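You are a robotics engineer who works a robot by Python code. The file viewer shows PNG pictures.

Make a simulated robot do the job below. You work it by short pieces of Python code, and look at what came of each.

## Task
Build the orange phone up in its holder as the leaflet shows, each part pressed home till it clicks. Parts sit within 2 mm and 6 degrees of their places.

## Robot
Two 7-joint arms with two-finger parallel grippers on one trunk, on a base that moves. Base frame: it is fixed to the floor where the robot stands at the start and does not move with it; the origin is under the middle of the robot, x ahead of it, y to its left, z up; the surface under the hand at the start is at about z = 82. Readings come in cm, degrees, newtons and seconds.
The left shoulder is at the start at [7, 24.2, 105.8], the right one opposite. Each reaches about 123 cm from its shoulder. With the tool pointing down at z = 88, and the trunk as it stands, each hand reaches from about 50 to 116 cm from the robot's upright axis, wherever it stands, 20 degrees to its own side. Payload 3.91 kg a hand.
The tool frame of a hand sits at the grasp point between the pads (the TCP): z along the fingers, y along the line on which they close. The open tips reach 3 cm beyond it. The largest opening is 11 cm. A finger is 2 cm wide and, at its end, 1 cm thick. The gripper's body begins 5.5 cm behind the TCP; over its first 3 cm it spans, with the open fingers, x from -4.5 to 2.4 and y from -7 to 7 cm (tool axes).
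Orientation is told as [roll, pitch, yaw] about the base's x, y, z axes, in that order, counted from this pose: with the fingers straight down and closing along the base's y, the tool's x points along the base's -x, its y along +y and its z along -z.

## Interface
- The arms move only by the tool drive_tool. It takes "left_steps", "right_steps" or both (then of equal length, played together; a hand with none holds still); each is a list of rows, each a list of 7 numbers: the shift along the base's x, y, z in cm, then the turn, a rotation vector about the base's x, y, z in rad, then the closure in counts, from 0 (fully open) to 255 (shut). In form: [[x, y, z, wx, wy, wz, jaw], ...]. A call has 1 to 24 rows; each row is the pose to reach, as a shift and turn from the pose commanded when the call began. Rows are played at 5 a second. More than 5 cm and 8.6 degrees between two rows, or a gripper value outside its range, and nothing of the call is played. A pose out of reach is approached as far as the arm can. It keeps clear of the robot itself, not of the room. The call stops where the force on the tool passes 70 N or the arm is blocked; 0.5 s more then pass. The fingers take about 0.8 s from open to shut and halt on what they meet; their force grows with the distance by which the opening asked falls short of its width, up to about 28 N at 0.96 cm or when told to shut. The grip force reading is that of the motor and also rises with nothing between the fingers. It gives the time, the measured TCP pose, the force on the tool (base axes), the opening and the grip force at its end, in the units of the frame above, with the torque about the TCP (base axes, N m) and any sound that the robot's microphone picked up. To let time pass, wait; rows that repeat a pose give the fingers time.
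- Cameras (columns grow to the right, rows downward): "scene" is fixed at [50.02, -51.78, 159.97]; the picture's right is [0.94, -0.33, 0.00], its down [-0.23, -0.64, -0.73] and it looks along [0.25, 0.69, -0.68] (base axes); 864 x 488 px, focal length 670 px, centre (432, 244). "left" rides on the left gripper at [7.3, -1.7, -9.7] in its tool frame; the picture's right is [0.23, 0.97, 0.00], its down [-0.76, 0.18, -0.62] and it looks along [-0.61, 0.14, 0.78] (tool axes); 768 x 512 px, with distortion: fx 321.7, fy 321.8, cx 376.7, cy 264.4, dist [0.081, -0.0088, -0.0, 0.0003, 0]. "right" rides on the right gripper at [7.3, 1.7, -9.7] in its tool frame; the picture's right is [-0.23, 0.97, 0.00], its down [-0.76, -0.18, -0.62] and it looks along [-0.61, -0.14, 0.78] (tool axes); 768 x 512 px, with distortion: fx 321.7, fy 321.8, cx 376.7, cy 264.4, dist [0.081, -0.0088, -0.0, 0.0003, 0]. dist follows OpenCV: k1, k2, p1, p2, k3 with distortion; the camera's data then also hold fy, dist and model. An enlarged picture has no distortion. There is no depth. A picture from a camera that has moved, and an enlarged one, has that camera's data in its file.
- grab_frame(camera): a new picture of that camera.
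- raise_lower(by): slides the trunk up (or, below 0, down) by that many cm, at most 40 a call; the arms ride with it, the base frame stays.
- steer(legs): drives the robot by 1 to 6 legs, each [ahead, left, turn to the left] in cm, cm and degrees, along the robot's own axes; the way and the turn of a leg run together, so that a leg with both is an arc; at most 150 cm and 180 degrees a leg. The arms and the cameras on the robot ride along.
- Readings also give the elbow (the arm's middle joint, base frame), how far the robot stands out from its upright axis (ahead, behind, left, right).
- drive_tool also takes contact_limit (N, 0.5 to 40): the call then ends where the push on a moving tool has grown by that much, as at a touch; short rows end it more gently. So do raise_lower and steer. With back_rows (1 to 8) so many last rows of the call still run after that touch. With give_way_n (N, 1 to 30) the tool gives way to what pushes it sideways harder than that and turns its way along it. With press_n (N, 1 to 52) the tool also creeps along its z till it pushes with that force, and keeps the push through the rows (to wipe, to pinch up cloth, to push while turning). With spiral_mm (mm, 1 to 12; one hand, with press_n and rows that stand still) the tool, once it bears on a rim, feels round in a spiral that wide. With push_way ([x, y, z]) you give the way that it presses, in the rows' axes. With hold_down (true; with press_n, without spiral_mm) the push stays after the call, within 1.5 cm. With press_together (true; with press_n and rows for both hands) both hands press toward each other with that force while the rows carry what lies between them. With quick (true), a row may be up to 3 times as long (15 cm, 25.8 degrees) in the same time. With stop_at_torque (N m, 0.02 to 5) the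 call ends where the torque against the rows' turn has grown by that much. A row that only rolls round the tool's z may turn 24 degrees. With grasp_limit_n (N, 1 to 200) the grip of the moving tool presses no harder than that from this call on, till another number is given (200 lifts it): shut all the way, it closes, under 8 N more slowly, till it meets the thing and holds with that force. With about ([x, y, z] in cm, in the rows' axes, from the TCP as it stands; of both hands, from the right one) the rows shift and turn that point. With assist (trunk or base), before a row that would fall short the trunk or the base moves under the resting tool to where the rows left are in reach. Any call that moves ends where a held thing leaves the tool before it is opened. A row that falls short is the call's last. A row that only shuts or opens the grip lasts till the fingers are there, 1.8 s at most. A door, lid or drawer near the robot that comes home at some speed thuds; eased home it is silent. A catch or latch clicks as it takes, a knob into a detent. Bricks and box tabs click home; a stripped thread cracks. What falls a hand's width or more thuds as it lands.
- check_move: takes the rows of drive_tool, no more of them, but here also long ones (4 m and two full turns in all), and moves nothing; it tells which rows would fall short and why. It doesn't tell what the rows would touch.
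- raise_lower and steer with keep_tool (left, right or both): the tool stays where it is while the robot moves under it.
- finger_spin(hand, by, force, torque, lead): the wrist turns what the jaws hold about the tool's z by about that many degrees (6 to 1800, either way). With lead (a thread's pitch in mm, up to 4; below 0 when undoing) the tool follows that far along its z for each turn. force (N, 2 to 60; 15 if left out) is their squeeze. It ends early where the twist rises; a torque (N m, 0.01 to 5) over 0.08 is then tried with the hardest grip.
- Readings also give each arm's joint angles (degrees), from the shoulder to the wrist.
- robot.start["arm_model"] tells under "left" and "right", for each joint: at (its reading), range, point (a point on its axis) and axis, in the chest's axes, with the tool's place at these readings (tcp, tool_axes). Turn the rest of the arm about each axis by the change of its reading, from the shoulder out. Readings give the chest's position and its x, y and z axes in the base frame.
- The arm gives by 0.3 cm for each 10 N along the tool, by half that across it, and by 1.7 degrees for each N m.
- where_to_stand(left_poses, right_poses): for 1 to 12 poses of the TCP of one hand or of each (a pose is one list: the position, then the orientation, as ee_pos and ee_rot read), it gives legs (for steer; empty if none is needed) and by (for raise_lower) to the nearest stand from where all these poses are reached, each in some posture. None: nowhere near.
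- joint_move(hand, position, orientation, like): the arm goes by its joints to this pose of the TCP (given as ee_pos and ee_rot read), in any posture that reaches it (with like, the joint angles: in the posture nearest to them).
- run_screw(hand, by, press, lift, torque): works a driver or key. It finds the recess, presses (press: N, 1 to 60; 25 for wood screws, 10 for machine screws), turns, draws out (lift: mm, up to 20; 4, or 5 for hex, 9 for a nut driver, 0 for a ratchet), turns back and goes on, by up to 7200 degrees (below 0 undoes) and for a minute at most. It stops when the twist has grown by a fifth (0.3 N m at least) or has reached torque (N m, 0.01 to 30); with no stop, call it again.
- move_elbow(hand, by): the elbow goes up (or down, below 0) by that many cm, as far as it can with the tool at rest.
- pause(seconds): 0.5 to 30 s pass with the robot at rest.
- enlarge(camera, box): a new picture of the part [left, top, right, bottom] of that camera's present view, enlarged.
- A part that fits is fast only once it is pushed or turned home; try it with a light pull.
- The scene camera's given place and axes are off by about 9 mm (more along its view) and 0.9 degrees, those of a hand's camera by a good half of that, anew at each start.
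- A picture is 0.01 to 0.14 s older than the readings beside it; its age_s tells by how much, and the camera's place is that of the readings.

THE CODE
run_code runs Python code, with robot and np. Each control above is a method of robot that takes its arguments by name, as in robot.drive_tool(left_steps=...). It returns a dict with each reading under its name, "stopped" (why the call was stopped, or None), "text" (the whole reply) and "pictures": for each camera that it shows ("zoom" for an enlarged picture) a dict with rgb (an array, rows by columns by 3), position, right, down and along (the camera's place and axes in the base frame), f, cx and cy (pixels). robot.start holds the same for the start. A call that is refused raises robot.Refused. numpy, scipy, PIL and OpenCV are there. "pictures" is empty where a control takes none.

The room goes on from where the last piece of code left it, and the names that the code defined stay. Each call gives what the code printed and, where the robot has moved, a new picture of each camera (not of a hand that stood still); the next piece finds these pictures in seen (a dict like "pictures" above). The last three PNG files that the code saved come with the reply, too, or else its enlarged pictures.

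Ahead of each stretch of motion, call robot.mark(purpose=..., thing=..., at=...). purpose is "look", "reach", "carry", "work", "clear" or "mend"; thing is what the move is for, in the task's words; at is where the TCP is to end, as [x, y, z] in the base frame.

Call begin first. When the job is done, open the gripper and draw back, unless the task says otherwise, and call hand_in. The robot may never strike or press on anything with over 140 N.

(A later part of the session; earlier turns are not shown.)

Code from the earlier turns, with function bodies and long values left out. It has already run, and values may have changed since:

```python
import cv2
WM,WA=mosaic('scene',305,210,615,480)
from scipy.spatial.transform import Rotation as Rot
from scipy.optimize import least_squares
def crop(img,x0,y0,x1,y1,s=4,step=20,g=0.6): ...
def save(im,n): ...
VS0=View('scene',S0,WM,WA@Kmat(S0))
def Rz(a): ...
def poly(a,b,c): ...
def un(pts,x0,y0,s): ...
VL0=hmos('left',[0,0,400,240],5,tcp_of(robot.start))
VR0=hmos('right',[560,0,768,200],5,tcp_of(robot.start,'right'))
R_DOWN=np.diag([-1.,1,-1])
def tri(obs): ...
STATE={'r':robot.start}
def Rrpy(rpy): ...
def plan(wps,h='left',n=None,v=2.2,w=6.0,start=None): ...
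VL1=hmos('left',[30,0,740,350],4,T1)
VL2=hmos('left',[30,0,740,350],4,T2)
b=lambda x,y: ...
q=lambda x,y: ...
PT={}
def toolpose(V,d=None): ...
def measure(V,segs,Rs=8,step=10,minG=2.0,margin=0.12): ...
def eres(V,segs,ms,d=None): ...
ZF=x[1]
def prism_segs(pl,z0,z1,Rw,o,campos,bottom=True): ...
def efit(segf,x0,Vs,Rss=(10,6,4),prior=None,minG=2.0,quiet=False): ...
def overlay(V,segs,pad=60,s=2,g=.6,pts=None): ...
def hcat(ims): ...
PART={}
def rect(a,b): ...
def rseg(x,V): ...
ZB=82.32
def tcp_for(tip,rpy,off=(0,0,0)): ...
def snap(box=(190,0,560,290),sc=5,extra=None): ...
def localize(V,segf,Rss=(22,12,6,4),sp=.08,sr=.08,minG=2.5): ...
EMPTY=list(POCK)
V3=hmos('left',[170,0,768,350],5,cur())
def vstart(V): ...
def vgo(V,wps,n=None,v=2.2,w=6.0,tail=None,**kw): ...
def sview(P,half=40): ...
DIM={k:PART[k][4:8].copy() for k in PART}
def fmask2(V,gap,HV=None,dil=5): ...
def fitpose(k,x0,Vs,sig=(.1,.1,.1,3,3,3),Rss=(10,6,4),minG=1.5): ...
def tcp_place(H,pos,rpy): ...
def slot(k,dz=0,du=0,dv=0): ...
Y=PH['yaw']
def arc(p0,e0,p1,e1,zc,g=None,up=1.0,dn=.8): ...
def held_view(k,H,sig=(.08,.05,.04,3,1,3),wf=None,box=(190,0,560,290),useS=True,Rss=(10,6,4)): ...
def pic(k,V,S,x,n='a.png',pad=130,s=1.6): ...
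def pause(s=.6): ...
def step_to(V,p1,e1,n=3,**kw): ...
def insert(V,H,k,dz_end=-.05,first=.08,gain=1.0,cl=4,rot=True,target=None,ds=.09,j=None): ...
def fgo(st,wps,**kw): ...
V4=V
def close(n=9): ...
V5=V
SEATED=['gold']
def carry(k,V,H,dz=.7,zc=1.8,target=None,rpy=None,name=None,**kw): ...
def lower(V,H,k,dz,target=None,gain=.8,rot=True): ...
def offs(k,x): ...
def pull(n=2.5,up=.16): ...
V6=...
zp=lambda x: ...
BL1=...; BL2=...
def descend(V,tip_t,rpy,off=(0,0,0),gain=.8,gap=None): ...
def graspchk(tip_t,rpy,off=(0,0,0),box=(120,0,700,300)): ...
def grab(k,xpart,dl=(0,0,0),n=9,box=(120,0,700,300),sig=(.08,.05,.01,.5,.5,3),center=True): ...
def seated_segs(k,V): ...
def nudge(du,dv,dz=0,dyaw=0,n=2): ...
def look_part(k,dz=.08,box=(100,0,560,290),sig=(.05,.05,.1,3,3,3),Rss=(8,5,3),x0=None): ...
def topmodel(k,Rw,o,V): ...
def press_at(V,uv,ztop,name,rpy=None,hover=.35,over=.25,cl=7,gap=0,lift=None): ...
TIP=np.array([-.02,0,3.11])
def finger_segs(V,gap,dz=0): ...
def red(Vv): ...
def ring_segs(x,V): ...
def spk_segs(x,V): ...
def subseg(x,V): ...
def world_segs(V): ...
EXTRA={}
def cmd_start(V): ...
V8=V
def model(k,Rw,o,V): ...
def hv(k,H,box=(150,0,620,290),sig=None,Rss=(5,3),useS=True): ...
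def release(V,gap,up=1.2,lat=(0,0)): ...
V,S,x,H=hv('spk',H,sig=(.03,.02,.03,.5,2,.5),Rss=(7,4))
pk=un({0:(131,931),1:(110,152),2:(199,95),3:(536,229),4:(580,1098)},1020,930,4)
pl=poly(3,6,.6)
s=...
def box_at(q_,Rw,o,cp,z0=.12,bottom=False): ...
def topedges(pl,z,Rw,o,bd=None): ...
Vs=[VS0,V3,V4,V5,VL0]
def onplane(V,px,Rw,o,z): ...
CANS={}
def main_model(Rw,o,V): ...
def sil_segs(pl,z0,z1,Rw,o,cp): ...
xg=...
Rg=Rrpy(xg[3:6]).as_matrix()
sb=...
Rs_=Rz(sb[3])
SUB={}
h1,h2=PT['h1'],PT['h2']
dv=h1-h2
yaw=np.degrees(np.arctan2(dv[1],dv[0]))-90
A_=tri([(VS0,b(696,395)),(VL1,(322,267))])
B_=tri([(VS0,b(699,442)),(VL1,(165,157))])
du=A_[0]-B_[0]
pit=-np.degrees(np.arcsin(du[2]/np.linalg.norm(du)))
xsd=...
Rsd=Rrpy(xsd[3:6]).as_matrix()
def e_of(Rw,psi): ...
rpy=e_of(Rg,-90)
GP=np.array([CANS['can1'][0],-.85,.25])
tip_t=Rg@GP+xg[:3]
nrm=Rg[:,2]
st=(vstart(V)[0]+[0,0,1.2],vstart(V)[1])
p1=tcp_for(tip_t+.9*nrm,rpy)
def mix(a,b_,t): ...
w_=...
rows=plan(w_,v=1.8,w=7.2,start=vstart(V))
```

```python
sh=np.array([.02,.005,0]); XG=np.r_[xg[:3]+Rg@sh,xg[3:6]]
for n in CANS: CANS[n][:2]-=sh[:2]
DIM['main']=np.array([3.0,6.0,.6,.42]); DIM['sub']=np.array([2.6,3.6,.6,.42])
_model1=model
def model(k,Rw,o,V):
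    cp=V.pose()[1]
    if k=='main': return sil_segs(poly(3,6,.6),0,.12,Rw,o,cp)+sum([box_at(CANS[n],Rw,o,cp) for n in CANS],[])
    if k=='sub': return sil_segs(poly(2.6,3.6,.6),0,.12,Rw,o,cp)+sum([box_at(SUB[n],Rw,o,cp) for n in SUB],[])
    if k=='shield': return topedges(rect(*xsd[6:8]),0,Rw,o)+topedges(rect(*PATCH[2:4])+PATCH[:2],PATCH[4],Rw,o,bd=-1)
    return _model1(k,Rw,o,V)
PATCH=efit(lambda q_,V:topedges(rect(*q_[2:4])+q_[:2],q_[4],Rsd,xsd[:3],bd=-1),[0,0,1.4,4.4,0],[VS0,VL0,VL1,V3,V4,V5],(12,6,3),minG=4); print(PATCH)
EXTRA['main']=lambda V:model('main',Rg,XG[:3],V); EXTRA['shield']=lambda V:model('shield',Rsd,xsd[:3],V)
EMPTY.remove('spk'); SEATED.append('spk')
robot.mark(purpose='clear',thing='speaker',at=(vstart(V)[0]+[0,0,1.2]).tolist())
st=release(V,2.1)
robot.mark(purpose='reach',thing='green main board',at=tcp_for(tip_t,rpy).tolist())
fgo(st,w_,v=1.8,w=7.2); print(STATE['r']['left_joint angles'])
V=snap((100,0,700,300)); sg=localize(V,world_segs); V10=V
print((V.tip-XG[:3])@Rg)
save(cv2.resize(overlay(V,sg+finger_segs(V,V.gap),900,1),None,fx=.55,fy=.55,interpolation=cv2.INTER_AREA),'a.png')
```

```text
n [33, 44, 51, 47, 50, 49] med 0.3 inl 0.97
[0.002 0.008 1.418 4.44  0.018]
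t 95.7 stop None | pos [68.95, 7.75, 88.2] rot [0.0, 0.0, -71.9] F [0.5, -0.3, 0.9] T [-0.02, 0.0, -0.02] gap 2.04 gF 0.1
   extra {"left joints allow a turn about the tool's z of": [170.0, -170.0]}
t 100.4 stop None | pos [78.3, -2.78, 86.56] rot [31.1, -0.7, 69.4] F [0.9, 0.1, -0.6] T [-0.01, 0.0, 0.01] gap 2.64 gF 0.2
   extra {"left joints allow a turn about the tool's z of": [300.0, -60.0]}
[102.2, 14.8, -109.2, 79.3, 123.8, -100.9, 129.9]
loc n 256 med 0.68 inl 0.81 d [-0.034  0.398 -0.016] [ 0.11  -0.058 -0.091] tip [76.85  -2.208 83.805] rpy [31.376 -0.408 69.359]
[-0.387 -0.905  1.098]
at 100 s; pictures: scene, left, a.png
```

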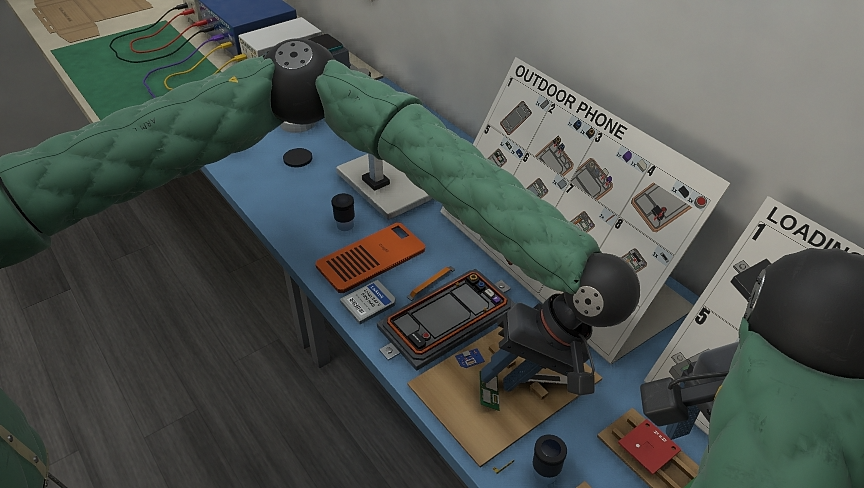

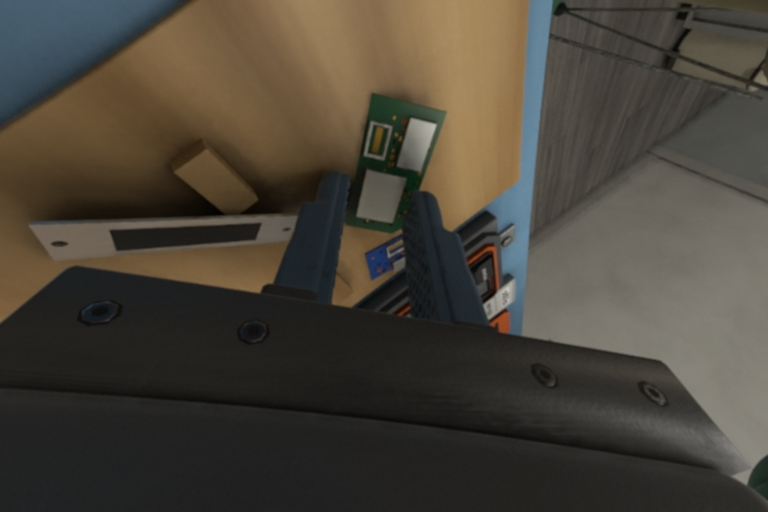

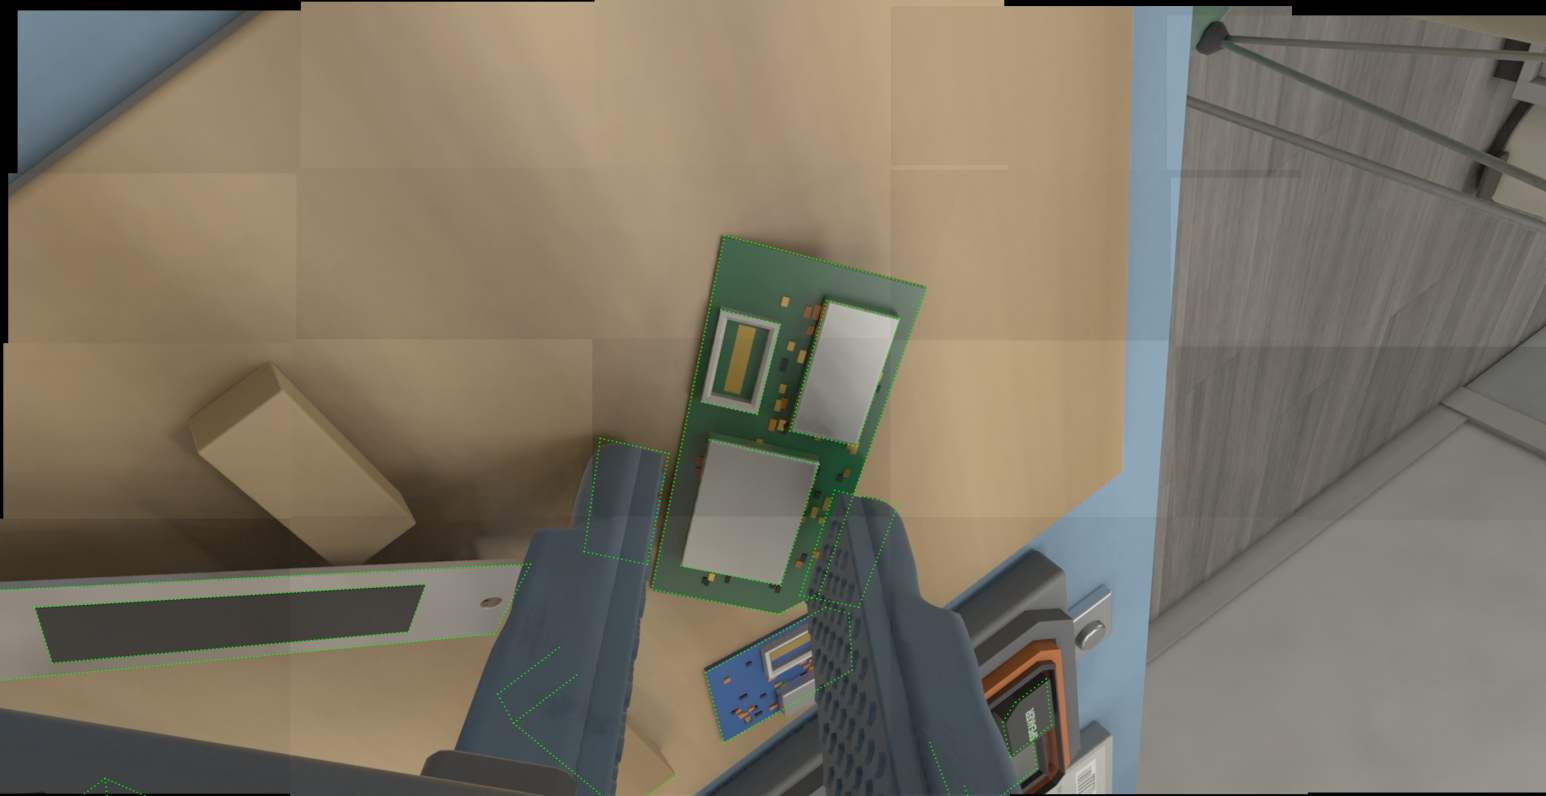

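```python
rpy=np.array([27.7,-.3,69.4]); GP=np.array([-.2,-.85,.255]); tip_t=Rg@GP+XG[:3]
p1=tcp_for(tip_t,rpy)
vgo(V,[(p1+.45*nrm,rpy,2.28),(p1,rpy,2.28)],n=6,v=.3,w=3,contact_limit=3)
def relview(k,X,box=(100,0,600,300)):
    V=snap(box); localize(V,world_segs); Rw=Rrpy(X[3:6]).as_matrix(); tp,Rt=toolpose(V)
    print('tip in part',(V.tip-X[:3])@Rw); print((np.array([s_[0] for s_ in finger_segs(V,V.gap)])-X[:3])@Rw,np.array([s_[0][2]-ZB for s_ in finger_segs(V,V.gap)])); return V
V=relview('main',XG); S=sview(V.tip)
save(hcat([overlay(V,model('main',Rg,XG[:3],V),100,1.1),overlay(S,model('main',Rg,XG[:3],S),70,2.4)]),'a.png')
```

```text
t 102.2 stop stopped in row 6 (left hand): the force on the tool changed by as much as was asked; the commanded pose now lies on the row's line, as far along as the tool got | pos [77.59, -2.64, 86.19] rot [27.3, -0.3, 69.3] F [0.1, -0.3, 0.0] T [0.02, 0.0, -0.02] gap 2.34 gF 0.0
   extra {"left joints allow a turn about the tool's z of": [310.0, -60.0], 'stopped in row 6 (left hand)': "the force on the tool changed by as much as was asked; the commanded pose now lies on the row's line, as far along as the tool got"}
loc n 199 med 0.78 inl 0.68 d [-0.536  0.336 -0.395] [ 0.083 -0.068  0.198] tip [76.349 -2.283 83.481] rpy [27.283  0.372 68.98 ]
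tip in part [-0.173 -0.657  0.593]
[[-1.353 -1.644  0.66 ]
 [-1.329  0.356  0.674]
 [-2.377  0.368  0.74 ]
 [-2.401 -1.632  0.726]
 [ 0.982 -1.67   0.512]
 [ 1.006  0.329  0.526]
 [ 2.054  0.317  0.46 ]
 [ 2.03  -1.682  0.446]] [0.618 0.631 0.15  0.137 1.69  1.703 2.185 2.172]
at 102 s; pictures: scene, left, a.png
```

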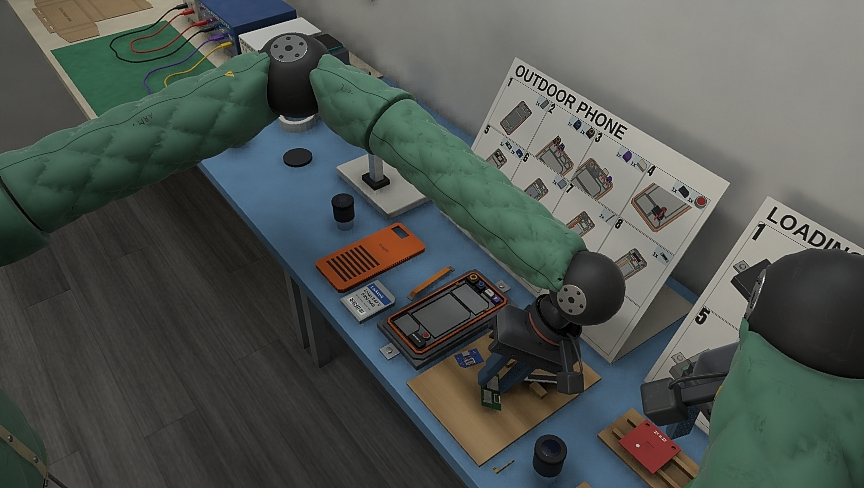

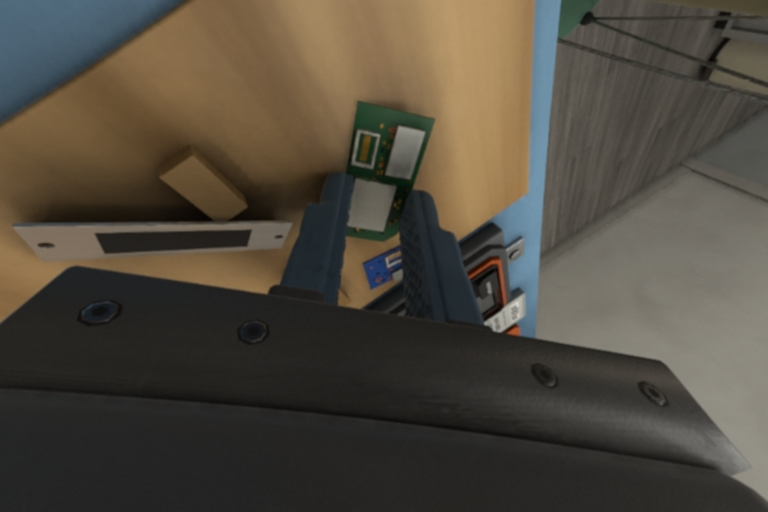

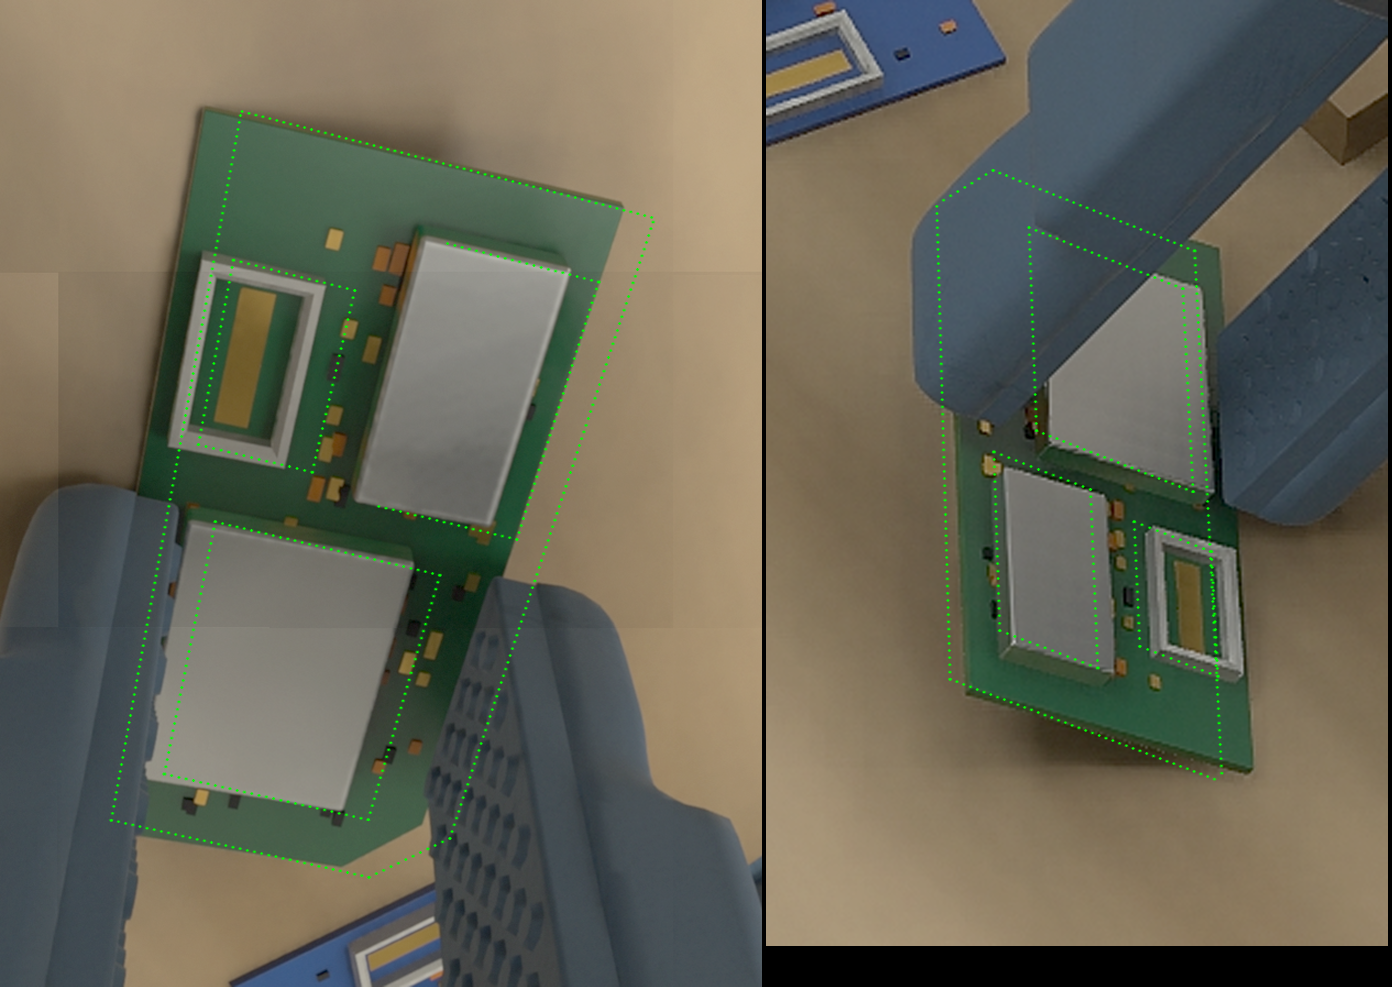

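```python
EXTRA.pop('main')
k1=tri([(VS0,b(840,541)),(VR0,(636,41))])[0]; k2=VS0.onz(b(770,474),ZB+.8)[0]; k3=VS0.onz(b(879,516),ZB+.8)[0]; dd=np.abs((k3-k2)@Rz(Y)); print(dd)
BL3=efit(rseg,[*((k2+k3)/2)[:2],ZB,Y,dd[0],dd[1],.8],[VS0,V4,V5,V10,VL1],(8,5,3),prior=zp,minG=1.2); print(BL3)
EXTRA['bl3']=lambda V:rseg(BL3,V)
V.d=np.zeros(6); localize(V,world_segs)
fmask2(V,V.gap); fmask2(S,V.gap,V,3)
X=XG.copy(); X[:3]+=Rg@[-.2,0,0]; X[4]=-26
X=fitpose('main',X,[V,S],(.2,.2,.2,3,5,3),(20,10,5,3)); print(X); Rg2=Rrpy(X[3:]).as_matrix()
print(np.c_[poly(3,6,.6),np.zeros(5)]@Rg2.T+X[:3])
print('tip in part',(V.tip-X[:3])@Rg2); print((np.array([s_[0] for s_ in finger_segs(V,V.gap)])-X[:3])@Rg2,np.array([s_[0][2]-ZB for s_ in finger_segs(V,V.gap)]))
save(hcat([overlay(V,model('main',Rg2,X[:3],V),100,1.1),overlay(S,model('main',Rg2,X[:3],S)+finger_segs(V,V.gap),70,2.4)]),'a.png')
```

```text
[1.201 2.36  0.   ]
  n [38, 21, 15, 73, 28] med 0.43 inl 0.86
[82.28  -4.998 82.32  17.857  1.316  2.416  0.784]
loc n 143 med 0.93 inl 0.65 d [-2.906 -0.589 -1.853] [-0.375 -0.021  1.177] tip [76.301 -2.586 84.009] rpy [25.543  2.237 67.493]
  n [127, 71] med 0.9 inl 0.59
[ 75.803  -3.007  83.325  -0.212 -25.62  158.179]
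[[73.428 -5.288 83.963]
 [75.443 -0.278 83.981]
 [76.17   0.078 83.724]
 [78.179 -0.727 82.686]
 [75.939 -6.293 82.666]]
tip in part [ 0.02  -0.579  0.748]
[[-1.177 -1.545  0.716]
 [-1.122  0.453  0.783]
 [-2.171  0.482  0.785]
 [-2.226 -1.516  0.718]
 [ 1.162 -1.61   0.712]
 [ 1.218  0.388  0.78 ]
 [ 2.267  0.359  0.778]
 [ 2.212 -1.639  0.71 ]] [1.146 1.224 0.772 0.694 2.155 2.233 2.685 2.607]
at 102 s; pictures: a.png
```

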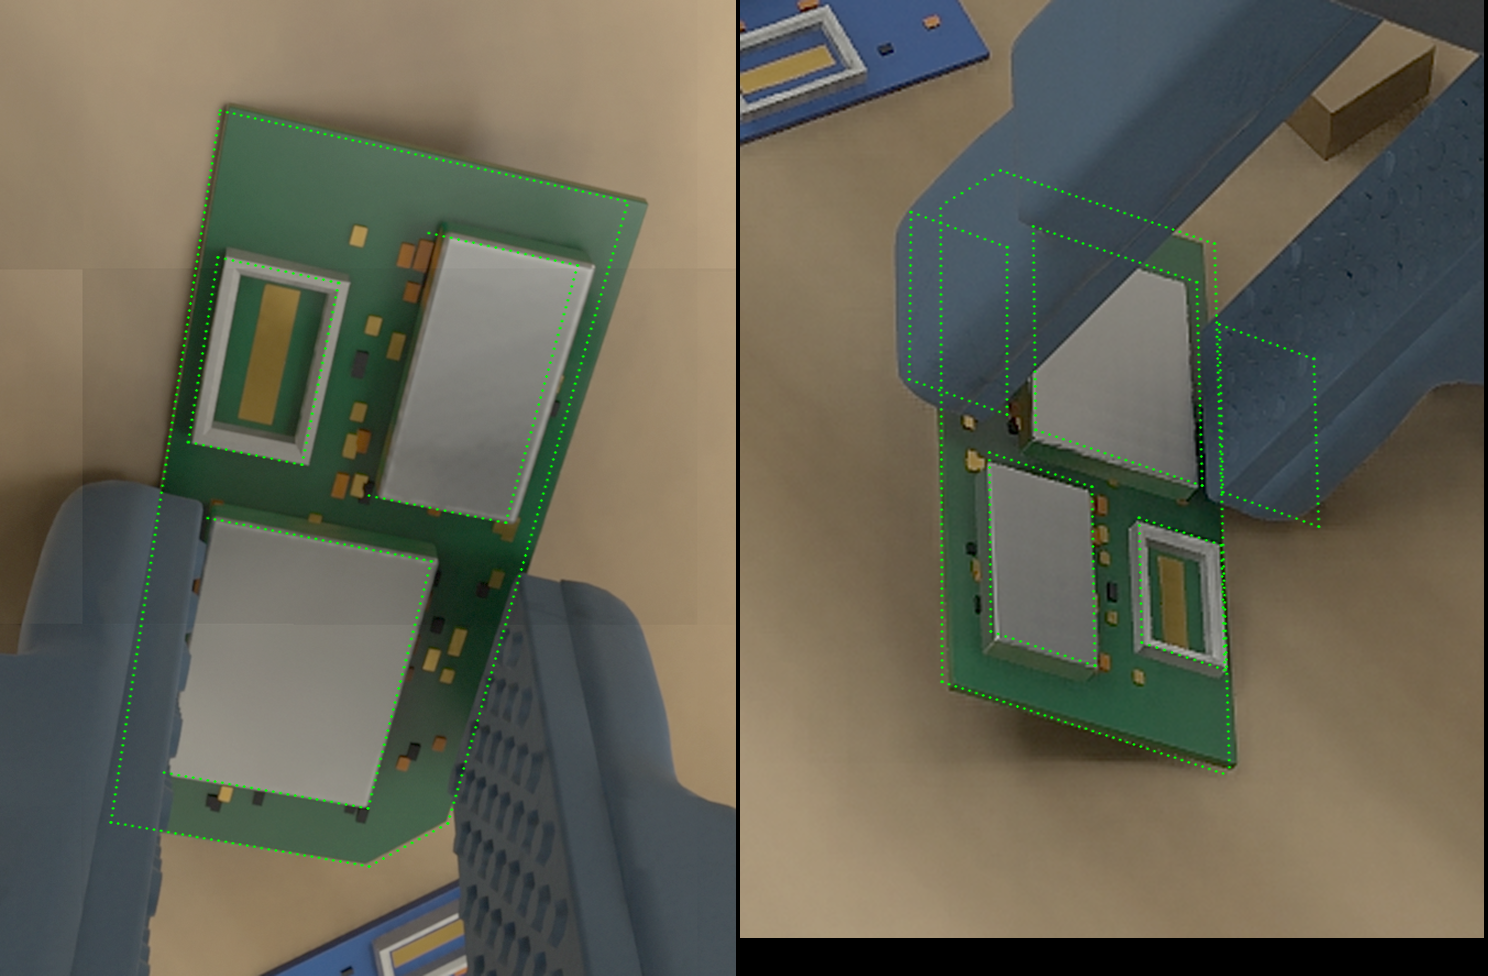

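```python
fsh=EXTRA.pop('shield')
V.d=np.zeros(6); sg=localize(V,lambda V:rseg(BL3,V)+model('sub',Rs_,sb[:3],V)+seated_segs('spk',V),sp=.06,sr=.05)
save(cv2.resize(overlay(V,sg+fsh(V),300,1),None,fx=.7,fy=.7,interpolation=cv2.INTER_AREA),'a.png')
S2=sview([81,-3,83]); save(overlay(S2,fsh(S2)+finger_segs(V,V.gap),100,2),'b.png')
```

```text
loc n 127 med 0.67 inl 0.77 d [-0.01   0.174 -0.851] [-0.043 -0.124 -0.012] tip [76.33  -2.208 83.345] rpy [27.318 -0.177 68.524]
at 102 s; pictures: a.png, b.png
```

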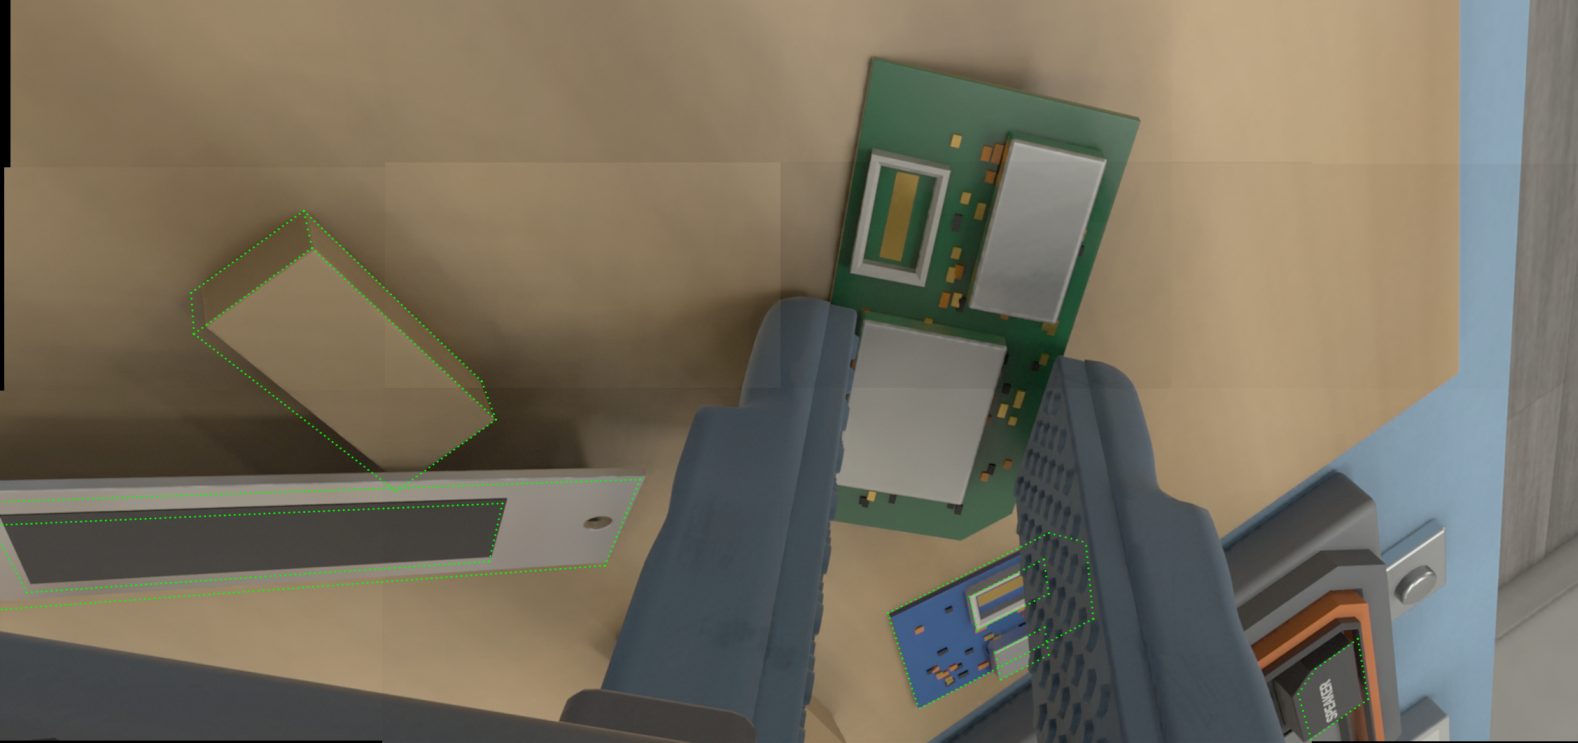

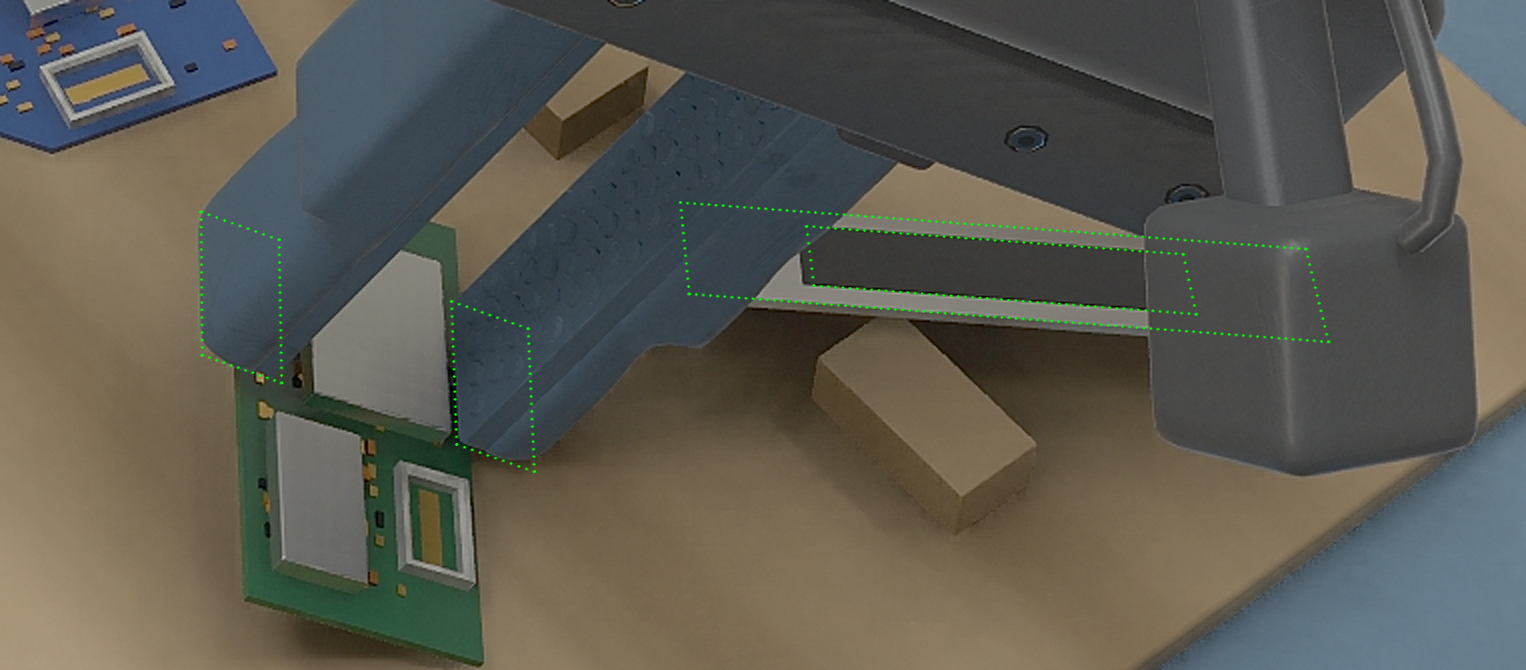

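```python
def localize(V,segf,Rss=(22,12,6,4),sp=.08,sr=.09,minG=2.5):
    for Rs in Rss:
        sg=segf(V); ms=measure(V,sg,Rs,step=14,minG=minG); fs=max(1.,Rs/5)
        s=least_squares(lambda d:np.r_[eres(V,sg,ms,d),np.repeat(d/np.r_[[np.radians(sr)]*3,[sp]*3],64)*(2.5*fs/8)*.8],V.d,loss=lambda z:_loss(z,len(ms)),f_scale=fs,x_scale='jac'); V.d=s.x
    tp,Rt=toolpose(V); V.tip=tp+Rt@TIP; V.rpy=Rot.from_matrix(Rt@R_DOWN).as_euler('xyz',degrees=True); f=s.fun[:len(ms)]
    print('loc n',len(ms),'med',round(float(np.median(np.abs(f))),2),'inl',round(float(np.mean(np.abs(f)<1.5)),2),'d',np.degrees(V.d[:3]),V.d[3:],'tip',V.tip,'rpy',V.rpy)
    return sg
def _loss(z,n):
    rho=np.array([np.log1p(z),1/(1+z),-1/(1+z)**2]); rho[0,n:]=z[n:]; rho[1,n:]=1; rho[2,n:]=0; return rho
BL3=efit(rseg,[*((k2+k3)/2)[:2],ZB,Y,1.2,2.38,.8],[VS0,V4,V5,VL1],(4,3),prior=lambda x:np.repeat([(x[2]-ZB)/.002,(x[3]-Y)/.05,(x[6]-.8)/.002],4),minG=1.2); print(BL3)
EXTRA['shield']=fsh
V.d=np.zeros(6); sg=localize(V,lambda V:rseg(BL3,V)+model('sub',Rs_,sb[:3],V)+fsh(V))
X=XG.copy(); X[:3]+=[.15,-.06,-.1]; X[4]=-26
X=fitpose('main',X,[V,S],(.2,.2,.2,3,5,3),(20,10,5,3)); print(X); Rg2=Rrpy(X[3:]).as_matrix()
print(np.c_[poly(3,6,.6),np.zeros(5)]@Rg2.T+X[:3])
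print('tip in part',(V.tip-X[:3])@Rg2); print((np.array([s_[0] for s_ in finger_segs(V,V.gap)])-X[:3])@Rg2,np.array([s_[0][2]-ZB for s_ in finger_segs(V,V.gap)]))
save(hcat([overlay(V,model('main',Rg2,X[:3],V),100,1.1),overlay(S,model('main',Rg2,X[:3],S)+finger_segs(V,V.gap),70,2.4)]),'a.png')
```

```text
n [39, 21, 14, 27] med 0.35 inl 0.86
[82.277 -5.    82.32  18.087  1.297  2.41   0.8  ]
loc n 162 med 0.6 inl 0.84 d [-0.018  0.065 -0.176] [ 0.1   -0.121  0.019] tip [76.38  -2.256 83.366] rpy [27.214 -0.209 69.199]
  n [173, 83] med 0.51 inl 0.76
[ 75.936  -2.756  82.79   -1.003 -24.845 159.552]
[[73.592 -5.083 83.373]
 [75.516 -0.038 83.459]
 [76.24   0.332 83.216]
 [78.28  -0.429 82.208]
 [76.143 -6.034 82.112]]
tip in part [ 0.023 -0.634  0.613]
[[-1.15  -1.629  0.553]
 [-1.142  0.371  0.576]
 [-2.191  0.376  0.533]
 [-2.199 -1.624  0.51 ]
 [ 1.188 -1.64   0.65 ]
 [ 1.196  0.36   0.673]
 [ 2.245  0.356  0.716]
 [ 2.237 -1.644  0.693]] [0.515 0.508 0.027 0.035 1.585 1.578 2.058 2.065]
at 102 s; pictures: a.png
```

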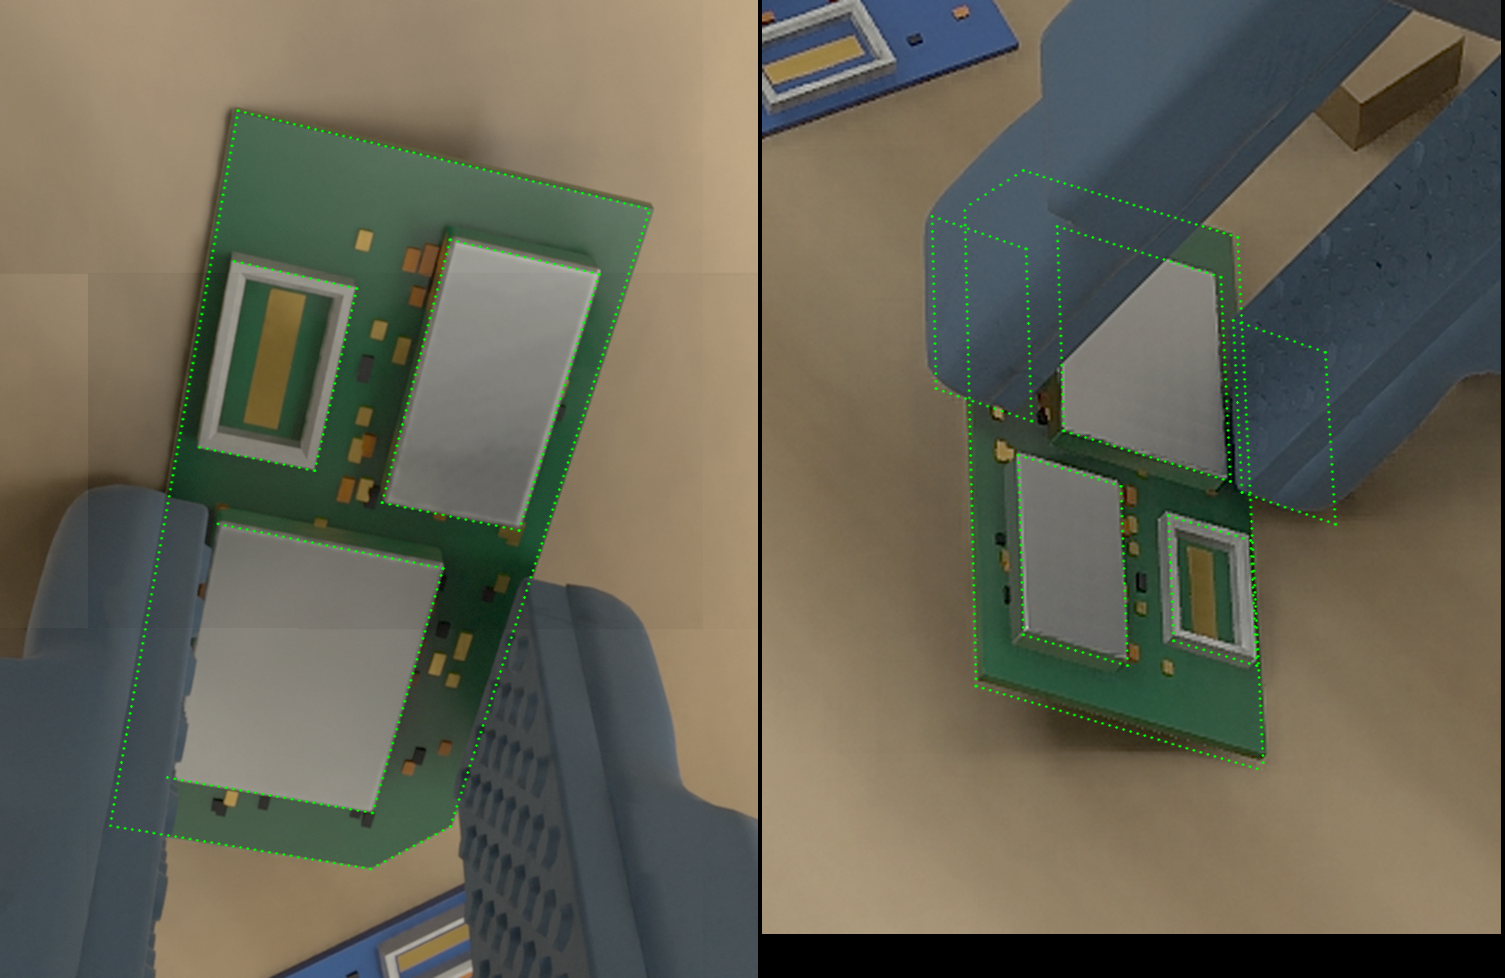

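```python
fmask2(S2,V.gap,V,9)
for nm,f,X0 in (('bl3',lambda Rw,o,V:prism_segs(rect(*BL3[4:6]),0,.8,Rw,o,V.pose()[1]),np.r_[BL3[:3],0,0,BL3[3]]),('sub',lambda Rw,o,V:model('sub',Rw,o,V),np.r_[sb[:3],0,0,sb[3]]),('shield',lambda Rw,o,V:model('shield',Rw,o,V)[4:],xsd[:6])):
    for W_ in (VS0,S2):
        print(nm,efit(lambda d,V:f(Rz(d[2])@Rrpy(X0[3:]).as_matrix(),X0[:3]+[d[0],d[1],0],V),[0,0,0],[W_],(6,3),quiet=True))
def joint(k,X0,V,S,landf,extra_prior=None,Rss=(10,6,4,3)):
    x=np.r_[X0,V.d]
    for Rs in Rss:
        V.d=x[6:]; Rw=Rrpy(x[3:6]).as_matrix(); fs=max(.8,Rs/5)
        sl=landf(V); ml=measure(V,sl,Rs,step=14); mv=measure(V,model(k,Rw,x[:3],V),Rs); m_s=measure(S,model(k,Rw,x[:3],S),max(3,Rs*.6))
        s0v=model(k,Rw,x[:3],V); s0s=model(k,Rw,x[:3],S); n=len(ml)+len(mv)+len(m_s)
        def ff(x):
            Rw=Rrpy(x[3:6]).as_matrix(); fx=lambda a,b_:[p if p is not None else q_ for p,q_ in zip(a,b_)]
            return np.r_[eres(V,sl,ml,x[6:]),eres(V,fx(model(k,Rw,x[:3],V),s0v),mv,x[6:]),2*eres(S,fx(model(k,Rw,x[:3],S),s0s),m_s),2*x[6:]/np.r_[[np.radians(.09)]*3,[.08]*3],extra_prior(x) if extra_prior else []]
        s=least_squares(ff,x,loss=lambda z:_loss(z,n),f_scale=fs,x_scale='jac'); x=s.x
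    V.d=x[6:]; tp,Rt=toolpose(V); V.tip=tp+Rt@TIP; V.rpy=Rot.from_matrix(Rt@R_DOWN).as_euler('xyz',degrees=True)
    f=np.abs(s.fun); print('n',len(ml),len(mv),len(m_s),'med',np.median(f[:len(ml)]),np.median(f[len(ml):len(ml)+len(mv)]),np.median(f[len(ml)+len(mv):n])/2,'d',np.degrees(V.d[:3]),V.d[3:]); return x[:6]
V.d=np.zeros(6)
X=np.array([75.92,-2.8,82.95,0,-25.5,159.5])
X=fitpose('main',X,[S],(.2,.2,.001,.1,5,3),(8,5,3)); print(X)
localize(V,lambda V:model('main',Rrpy(X[3:]).as_matrix(),X[:3],V))
low=lambda x:((np.array([[-1.5,3,0],[-1.5,-3,0]])@Rrpy(x[3:6]).as_matrix().T+x[:3])[:,2]-82.3)/.004
X=joint('main',X,V,S,lambda V:rseg(BL3,V)+model('sub',Rs_,sb[:3],V),low); print(X); Rg2=Rrpy(X[3:]).as_matrix()
print(np.c_[poly(3,6,.6),np.zeros(5)]@Rg2.T+X[:3])
print('tip in part',(V.tip-X[:3])@Rg2); print((np.array([s_[0] for s_ in finger_segs(V,V.gap)])-X[:3])@Rg2,np.array([s_[0][2]-ZB for s_ in finger_segs(V,V.gap)]))
save(hcat([overlay(V,model('main',Rg2,X[:3],V),100,1.1),overlay(S,model('main',Rg2,X[:3],S)+finger_segs(V,V.gap),70,2.4)]),'a.png')
save(cv2.resize(overlay(V,sg,300,1),None,fx=.7,fy=.7,interpolation=cv2.INTER_AREA),'b.png')
```

```text
bl3 [-0.016 -0.008 -0.248]
bl3 [-0.022  0.09   0.073]
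sub [-0.018  0.008  0.014]
sub [-0.127  0.074  0.017]
shield [-0.012 -0.01   0.139]
shield [182.935 -82.103   0.037]
  n [78] med 0.14 inl 0.89
[ 75.864  -2.814  82.95    0.    -25.288 159.996]
loc n 157 med 0.64 inl 0.78 d [-0.016  0.014  0.052] [ 0.008 -0.083  0.084] tip [76.26  -2.234 83.428] rpy [27.167 -0.229 69.427]
n 67 163 82 med 0.6026299469291339 0.5704393993549309 0.5636058929362509 d [-0.099  0.038 -0.058] [-0.012 -0.033  0.015]
[ 75.877  -2.816  82.921   0.045 -24.551 159.906]
[[73.566 -5.165 83.547]
 [75.419 -0.093 83.543]
 [76.138  0.283 83.293]
 [78.188 -0.467 82.296]
 [76.128 -6.102 82.3  ]]
tip in part [ 0.05  -0.715  0.446]
[[-1.128 -1.706  0.4  ]
 [-1.111  0.294  0.385]
 [-2.16   0.302  0.337]
 [-2.176 -1.697  0.352]
 [ 1.21  -1.724  0.506]
 [ 1.227  0.275  0.492]
 [ 2.275  0.267  0.54 ]
 [ 2.259 -1.733  0.554]] [0.495 0.49  0.011 0.016 1.563 1.558 2.038 2.043]
at 102 s; pictures: a.png, b.png
```

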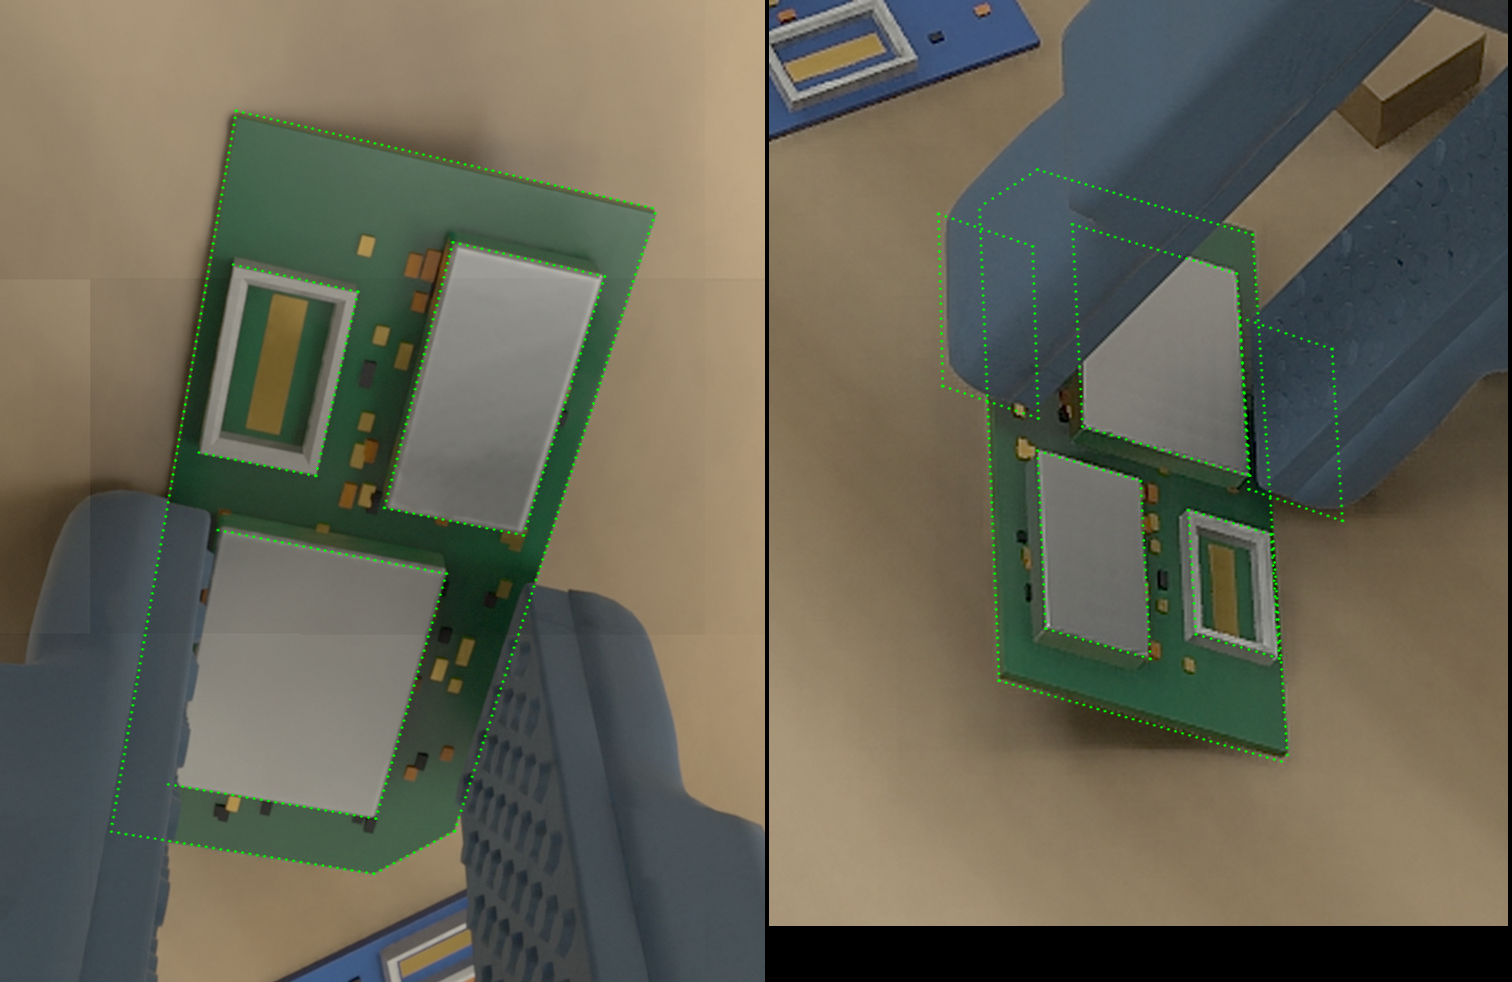

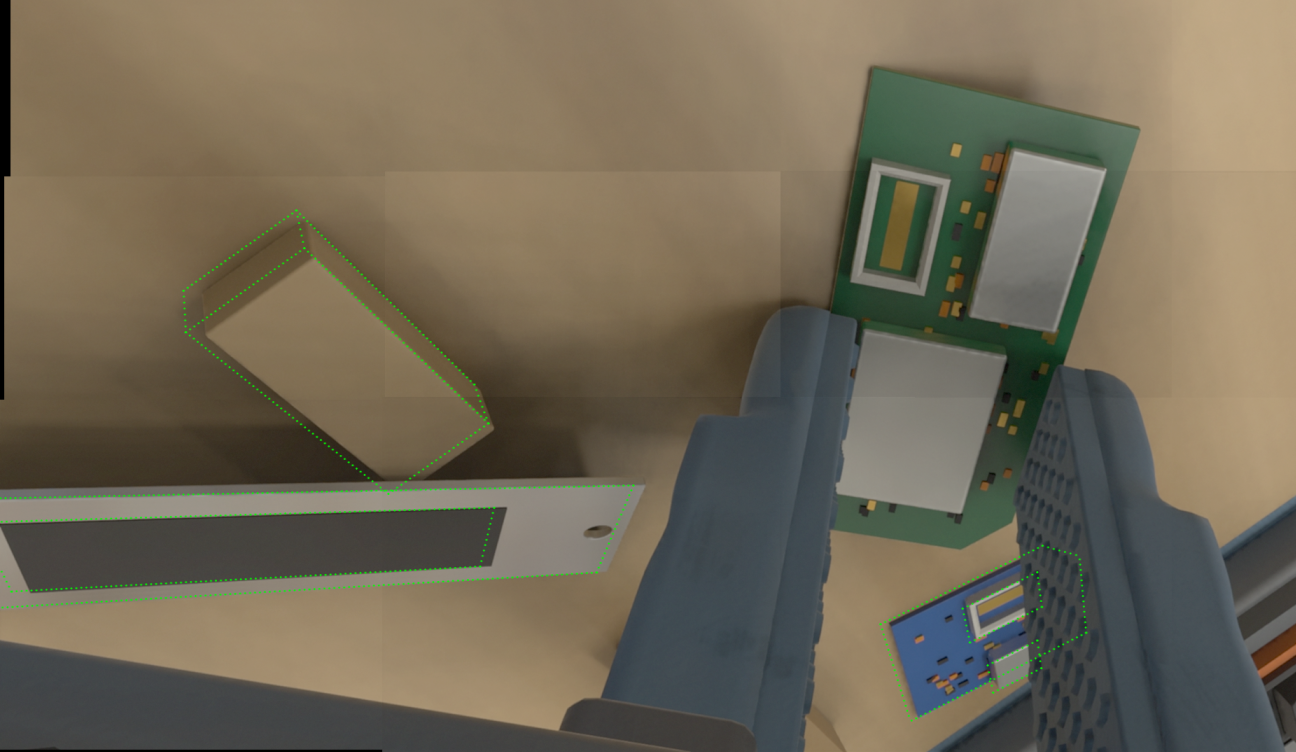

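```python
XG=X.copy(); Rg=Rg2; nrm=Rg[:,2]
# the tray moved a little: refit its landmarks from the scene camera
def traymove(d,P): return (np.array(P)-[78,0,0])@Rz(d[2]).T+[78+d[0],d[1],0]
def trayseg(d,V):
    return prism_segs(rect(*BL3[4:6]),0,.8,Rz(BL3[3]+d[2]),traymove(d,BL3[:3]),V.pose()[1])+model('sub',Rz(sb[3]+d[2]),traymove(d,sb[:3]),V)+model('shield',Rz(d[2])@Rsd,traymove(d,xsd[:3]),V)[4:]
dT=efit(trayseg,[-.11,.08,0],[S2,S],(5,3))-efit(trayseg,[0,0,0],[VS0],(4,3)); print(dT)
def apply_tray(d):
    global Rsd,Rs_
    for B in (BL1,BL2,BL3,sb): B[:3]=traymove(d,B[:3]); B[3]+=d[2]
    xsd[:3]=traymove(d,xsd[:3]); xsd[5]+=d[2]; Rsd=Rrpy(xsd[3:6]).as_matrix(); Rs_=Rz(sb[3])
apply_tray(dT)
land=lambda V:rseg(BL3,V)+model('sub',Rs_,sb[:3],V)+fsh(V)
XG=joint('main',XG,V,S,land,low); Rg=Rrpy(XG[3:]).as_matrix(); nrm=Rg[:,2]; print(XG)
def frel(V,X):
    Rw=Rrpy(X[3:6]).as_matrix(); P=np.array([s_[0] for s_ in finger_segs(V,V.gap)]); print('tip in part',(V.tip-X[:3])@Rw); print(np.c_[(P-X[:3])@Rw,P[:,2]-ZB])
frel(V,XG)
rpy=e_of(Rg,-90); rpy[0]-=2.6; print(rpy)
tip_t=Rg@[-.07,-.78,.265]+XG[:3]; p1=tcp_for(tip_t,rpy); print(tip_t-V.tip)
vgo(V,[(p1,rpy,None)],n=6,contact_limit=2.5)
def mainview():
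    global XG,Rg
    V=snap((100,0,600,300)); localize(V,land); S=sview(V.tip); fmask2(V,V.gap); fmask2(S,V.gap,V,3)
    XG=joint('main',XG,V,S,land,lambda x:low(x)*.1,(14,8,5,3)); Rg=Rrpy(XG[3:]).as_matrix(); print(XG); frel(V,XG)
    save(hcat([overlay(V,model('main',Rg,XG[:3],V),100,1.0),overlay(S,model('main',Rg,XG[:3],S)+finger_segs(V,V.gap),70,2.2)]),'a.png'); return V,S
V,S=mainview()
```

```text
n [116, 116] med 0.29 inl 0.96
  n [134] med 0.3 inl 0.96
[-0.106  0.067  0.043]
n 156 170 78 med 0.4791895325510365 0.652723840517918 0.2426621064811148 d [-0.047  0.107 -0.081] [ 0.011 -0.058  0.04 ]
[ 75.876  -2.805  82.93   -0.013 -24.911 159.874]
tip in part [ 0.045 -0.698  0.481]
[[-1.132 -1.689  0.44   0.533]
 [-1.116  0.311  0.427  0.527]
 [-2.165  0.319  0.384  0.047]
 [-2.181 -1.68   0.397  0.052]
 [ 1.206 -1.706  0.535  1.604]
 [ 1.222  0.293  0.522  1.598]
 [ 2.271  0.285  0.564  2.079]
 [ 2.256 -1.715  0.578  2.085]]
[22.311 -0.011 69.868]
[ 0.041  0.073 -0.244]
t 103.6 stop stopped in row 4 (left hand): the force on the tool changed by as much as was asked; the commanded pose now lies on the row's line, as far along as the tool got | pos [77.6, -2.63, 86.12] rot [25.0, -0.4, 69.6] F [0.4, -1.4, 1.6] T [-0.05, 0.0, -0.03] gap 2.34 gF 0.1
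   extra {"left joints allow a turn about the tool's z of": [310.0, -60.0], 'stopped in row 4 (left hand)': "the force on the tool changed by as much as was asked; the commanded pose now lies on the row's line, as far along as the tool got"}
loc n 87 med 0.49 inl 0.63 d [-0.111 -0.041  0.094] [-0.026 -0.07  -0.11 ] tip [76.35  -2.184 83.302] rpy [24.928 -0.213 69.612]
n 171 147 82 med 0.5725981570034734 0.9129173969167369 0.5450990184960918 d [-0.135  0.111 -0.154] [-0.124 -0.081 -0.122]
[ 75.961  -2.835  82.976   0.885 -25.033 159.479]
tip in part [ 0.086 -0.713  0.326]
[[-1.085 -1.712  0.343  0.484]
 [-1.083  0.288  0.306  0.479]
 [-2.133  0.289  0.306  0.035]
 [-2.135 -1.711  0.343  0.039]
 [ 1.255 -1.714  0.345  1.475]
 [ 1.257  0.286  0.308  1.47 ]
 [ 2.307  0.285  0.308  1.915]
 [ 2.305 -1.715  0.345  1.92 ]]
at 104 s; pictures: scene, a.png
```

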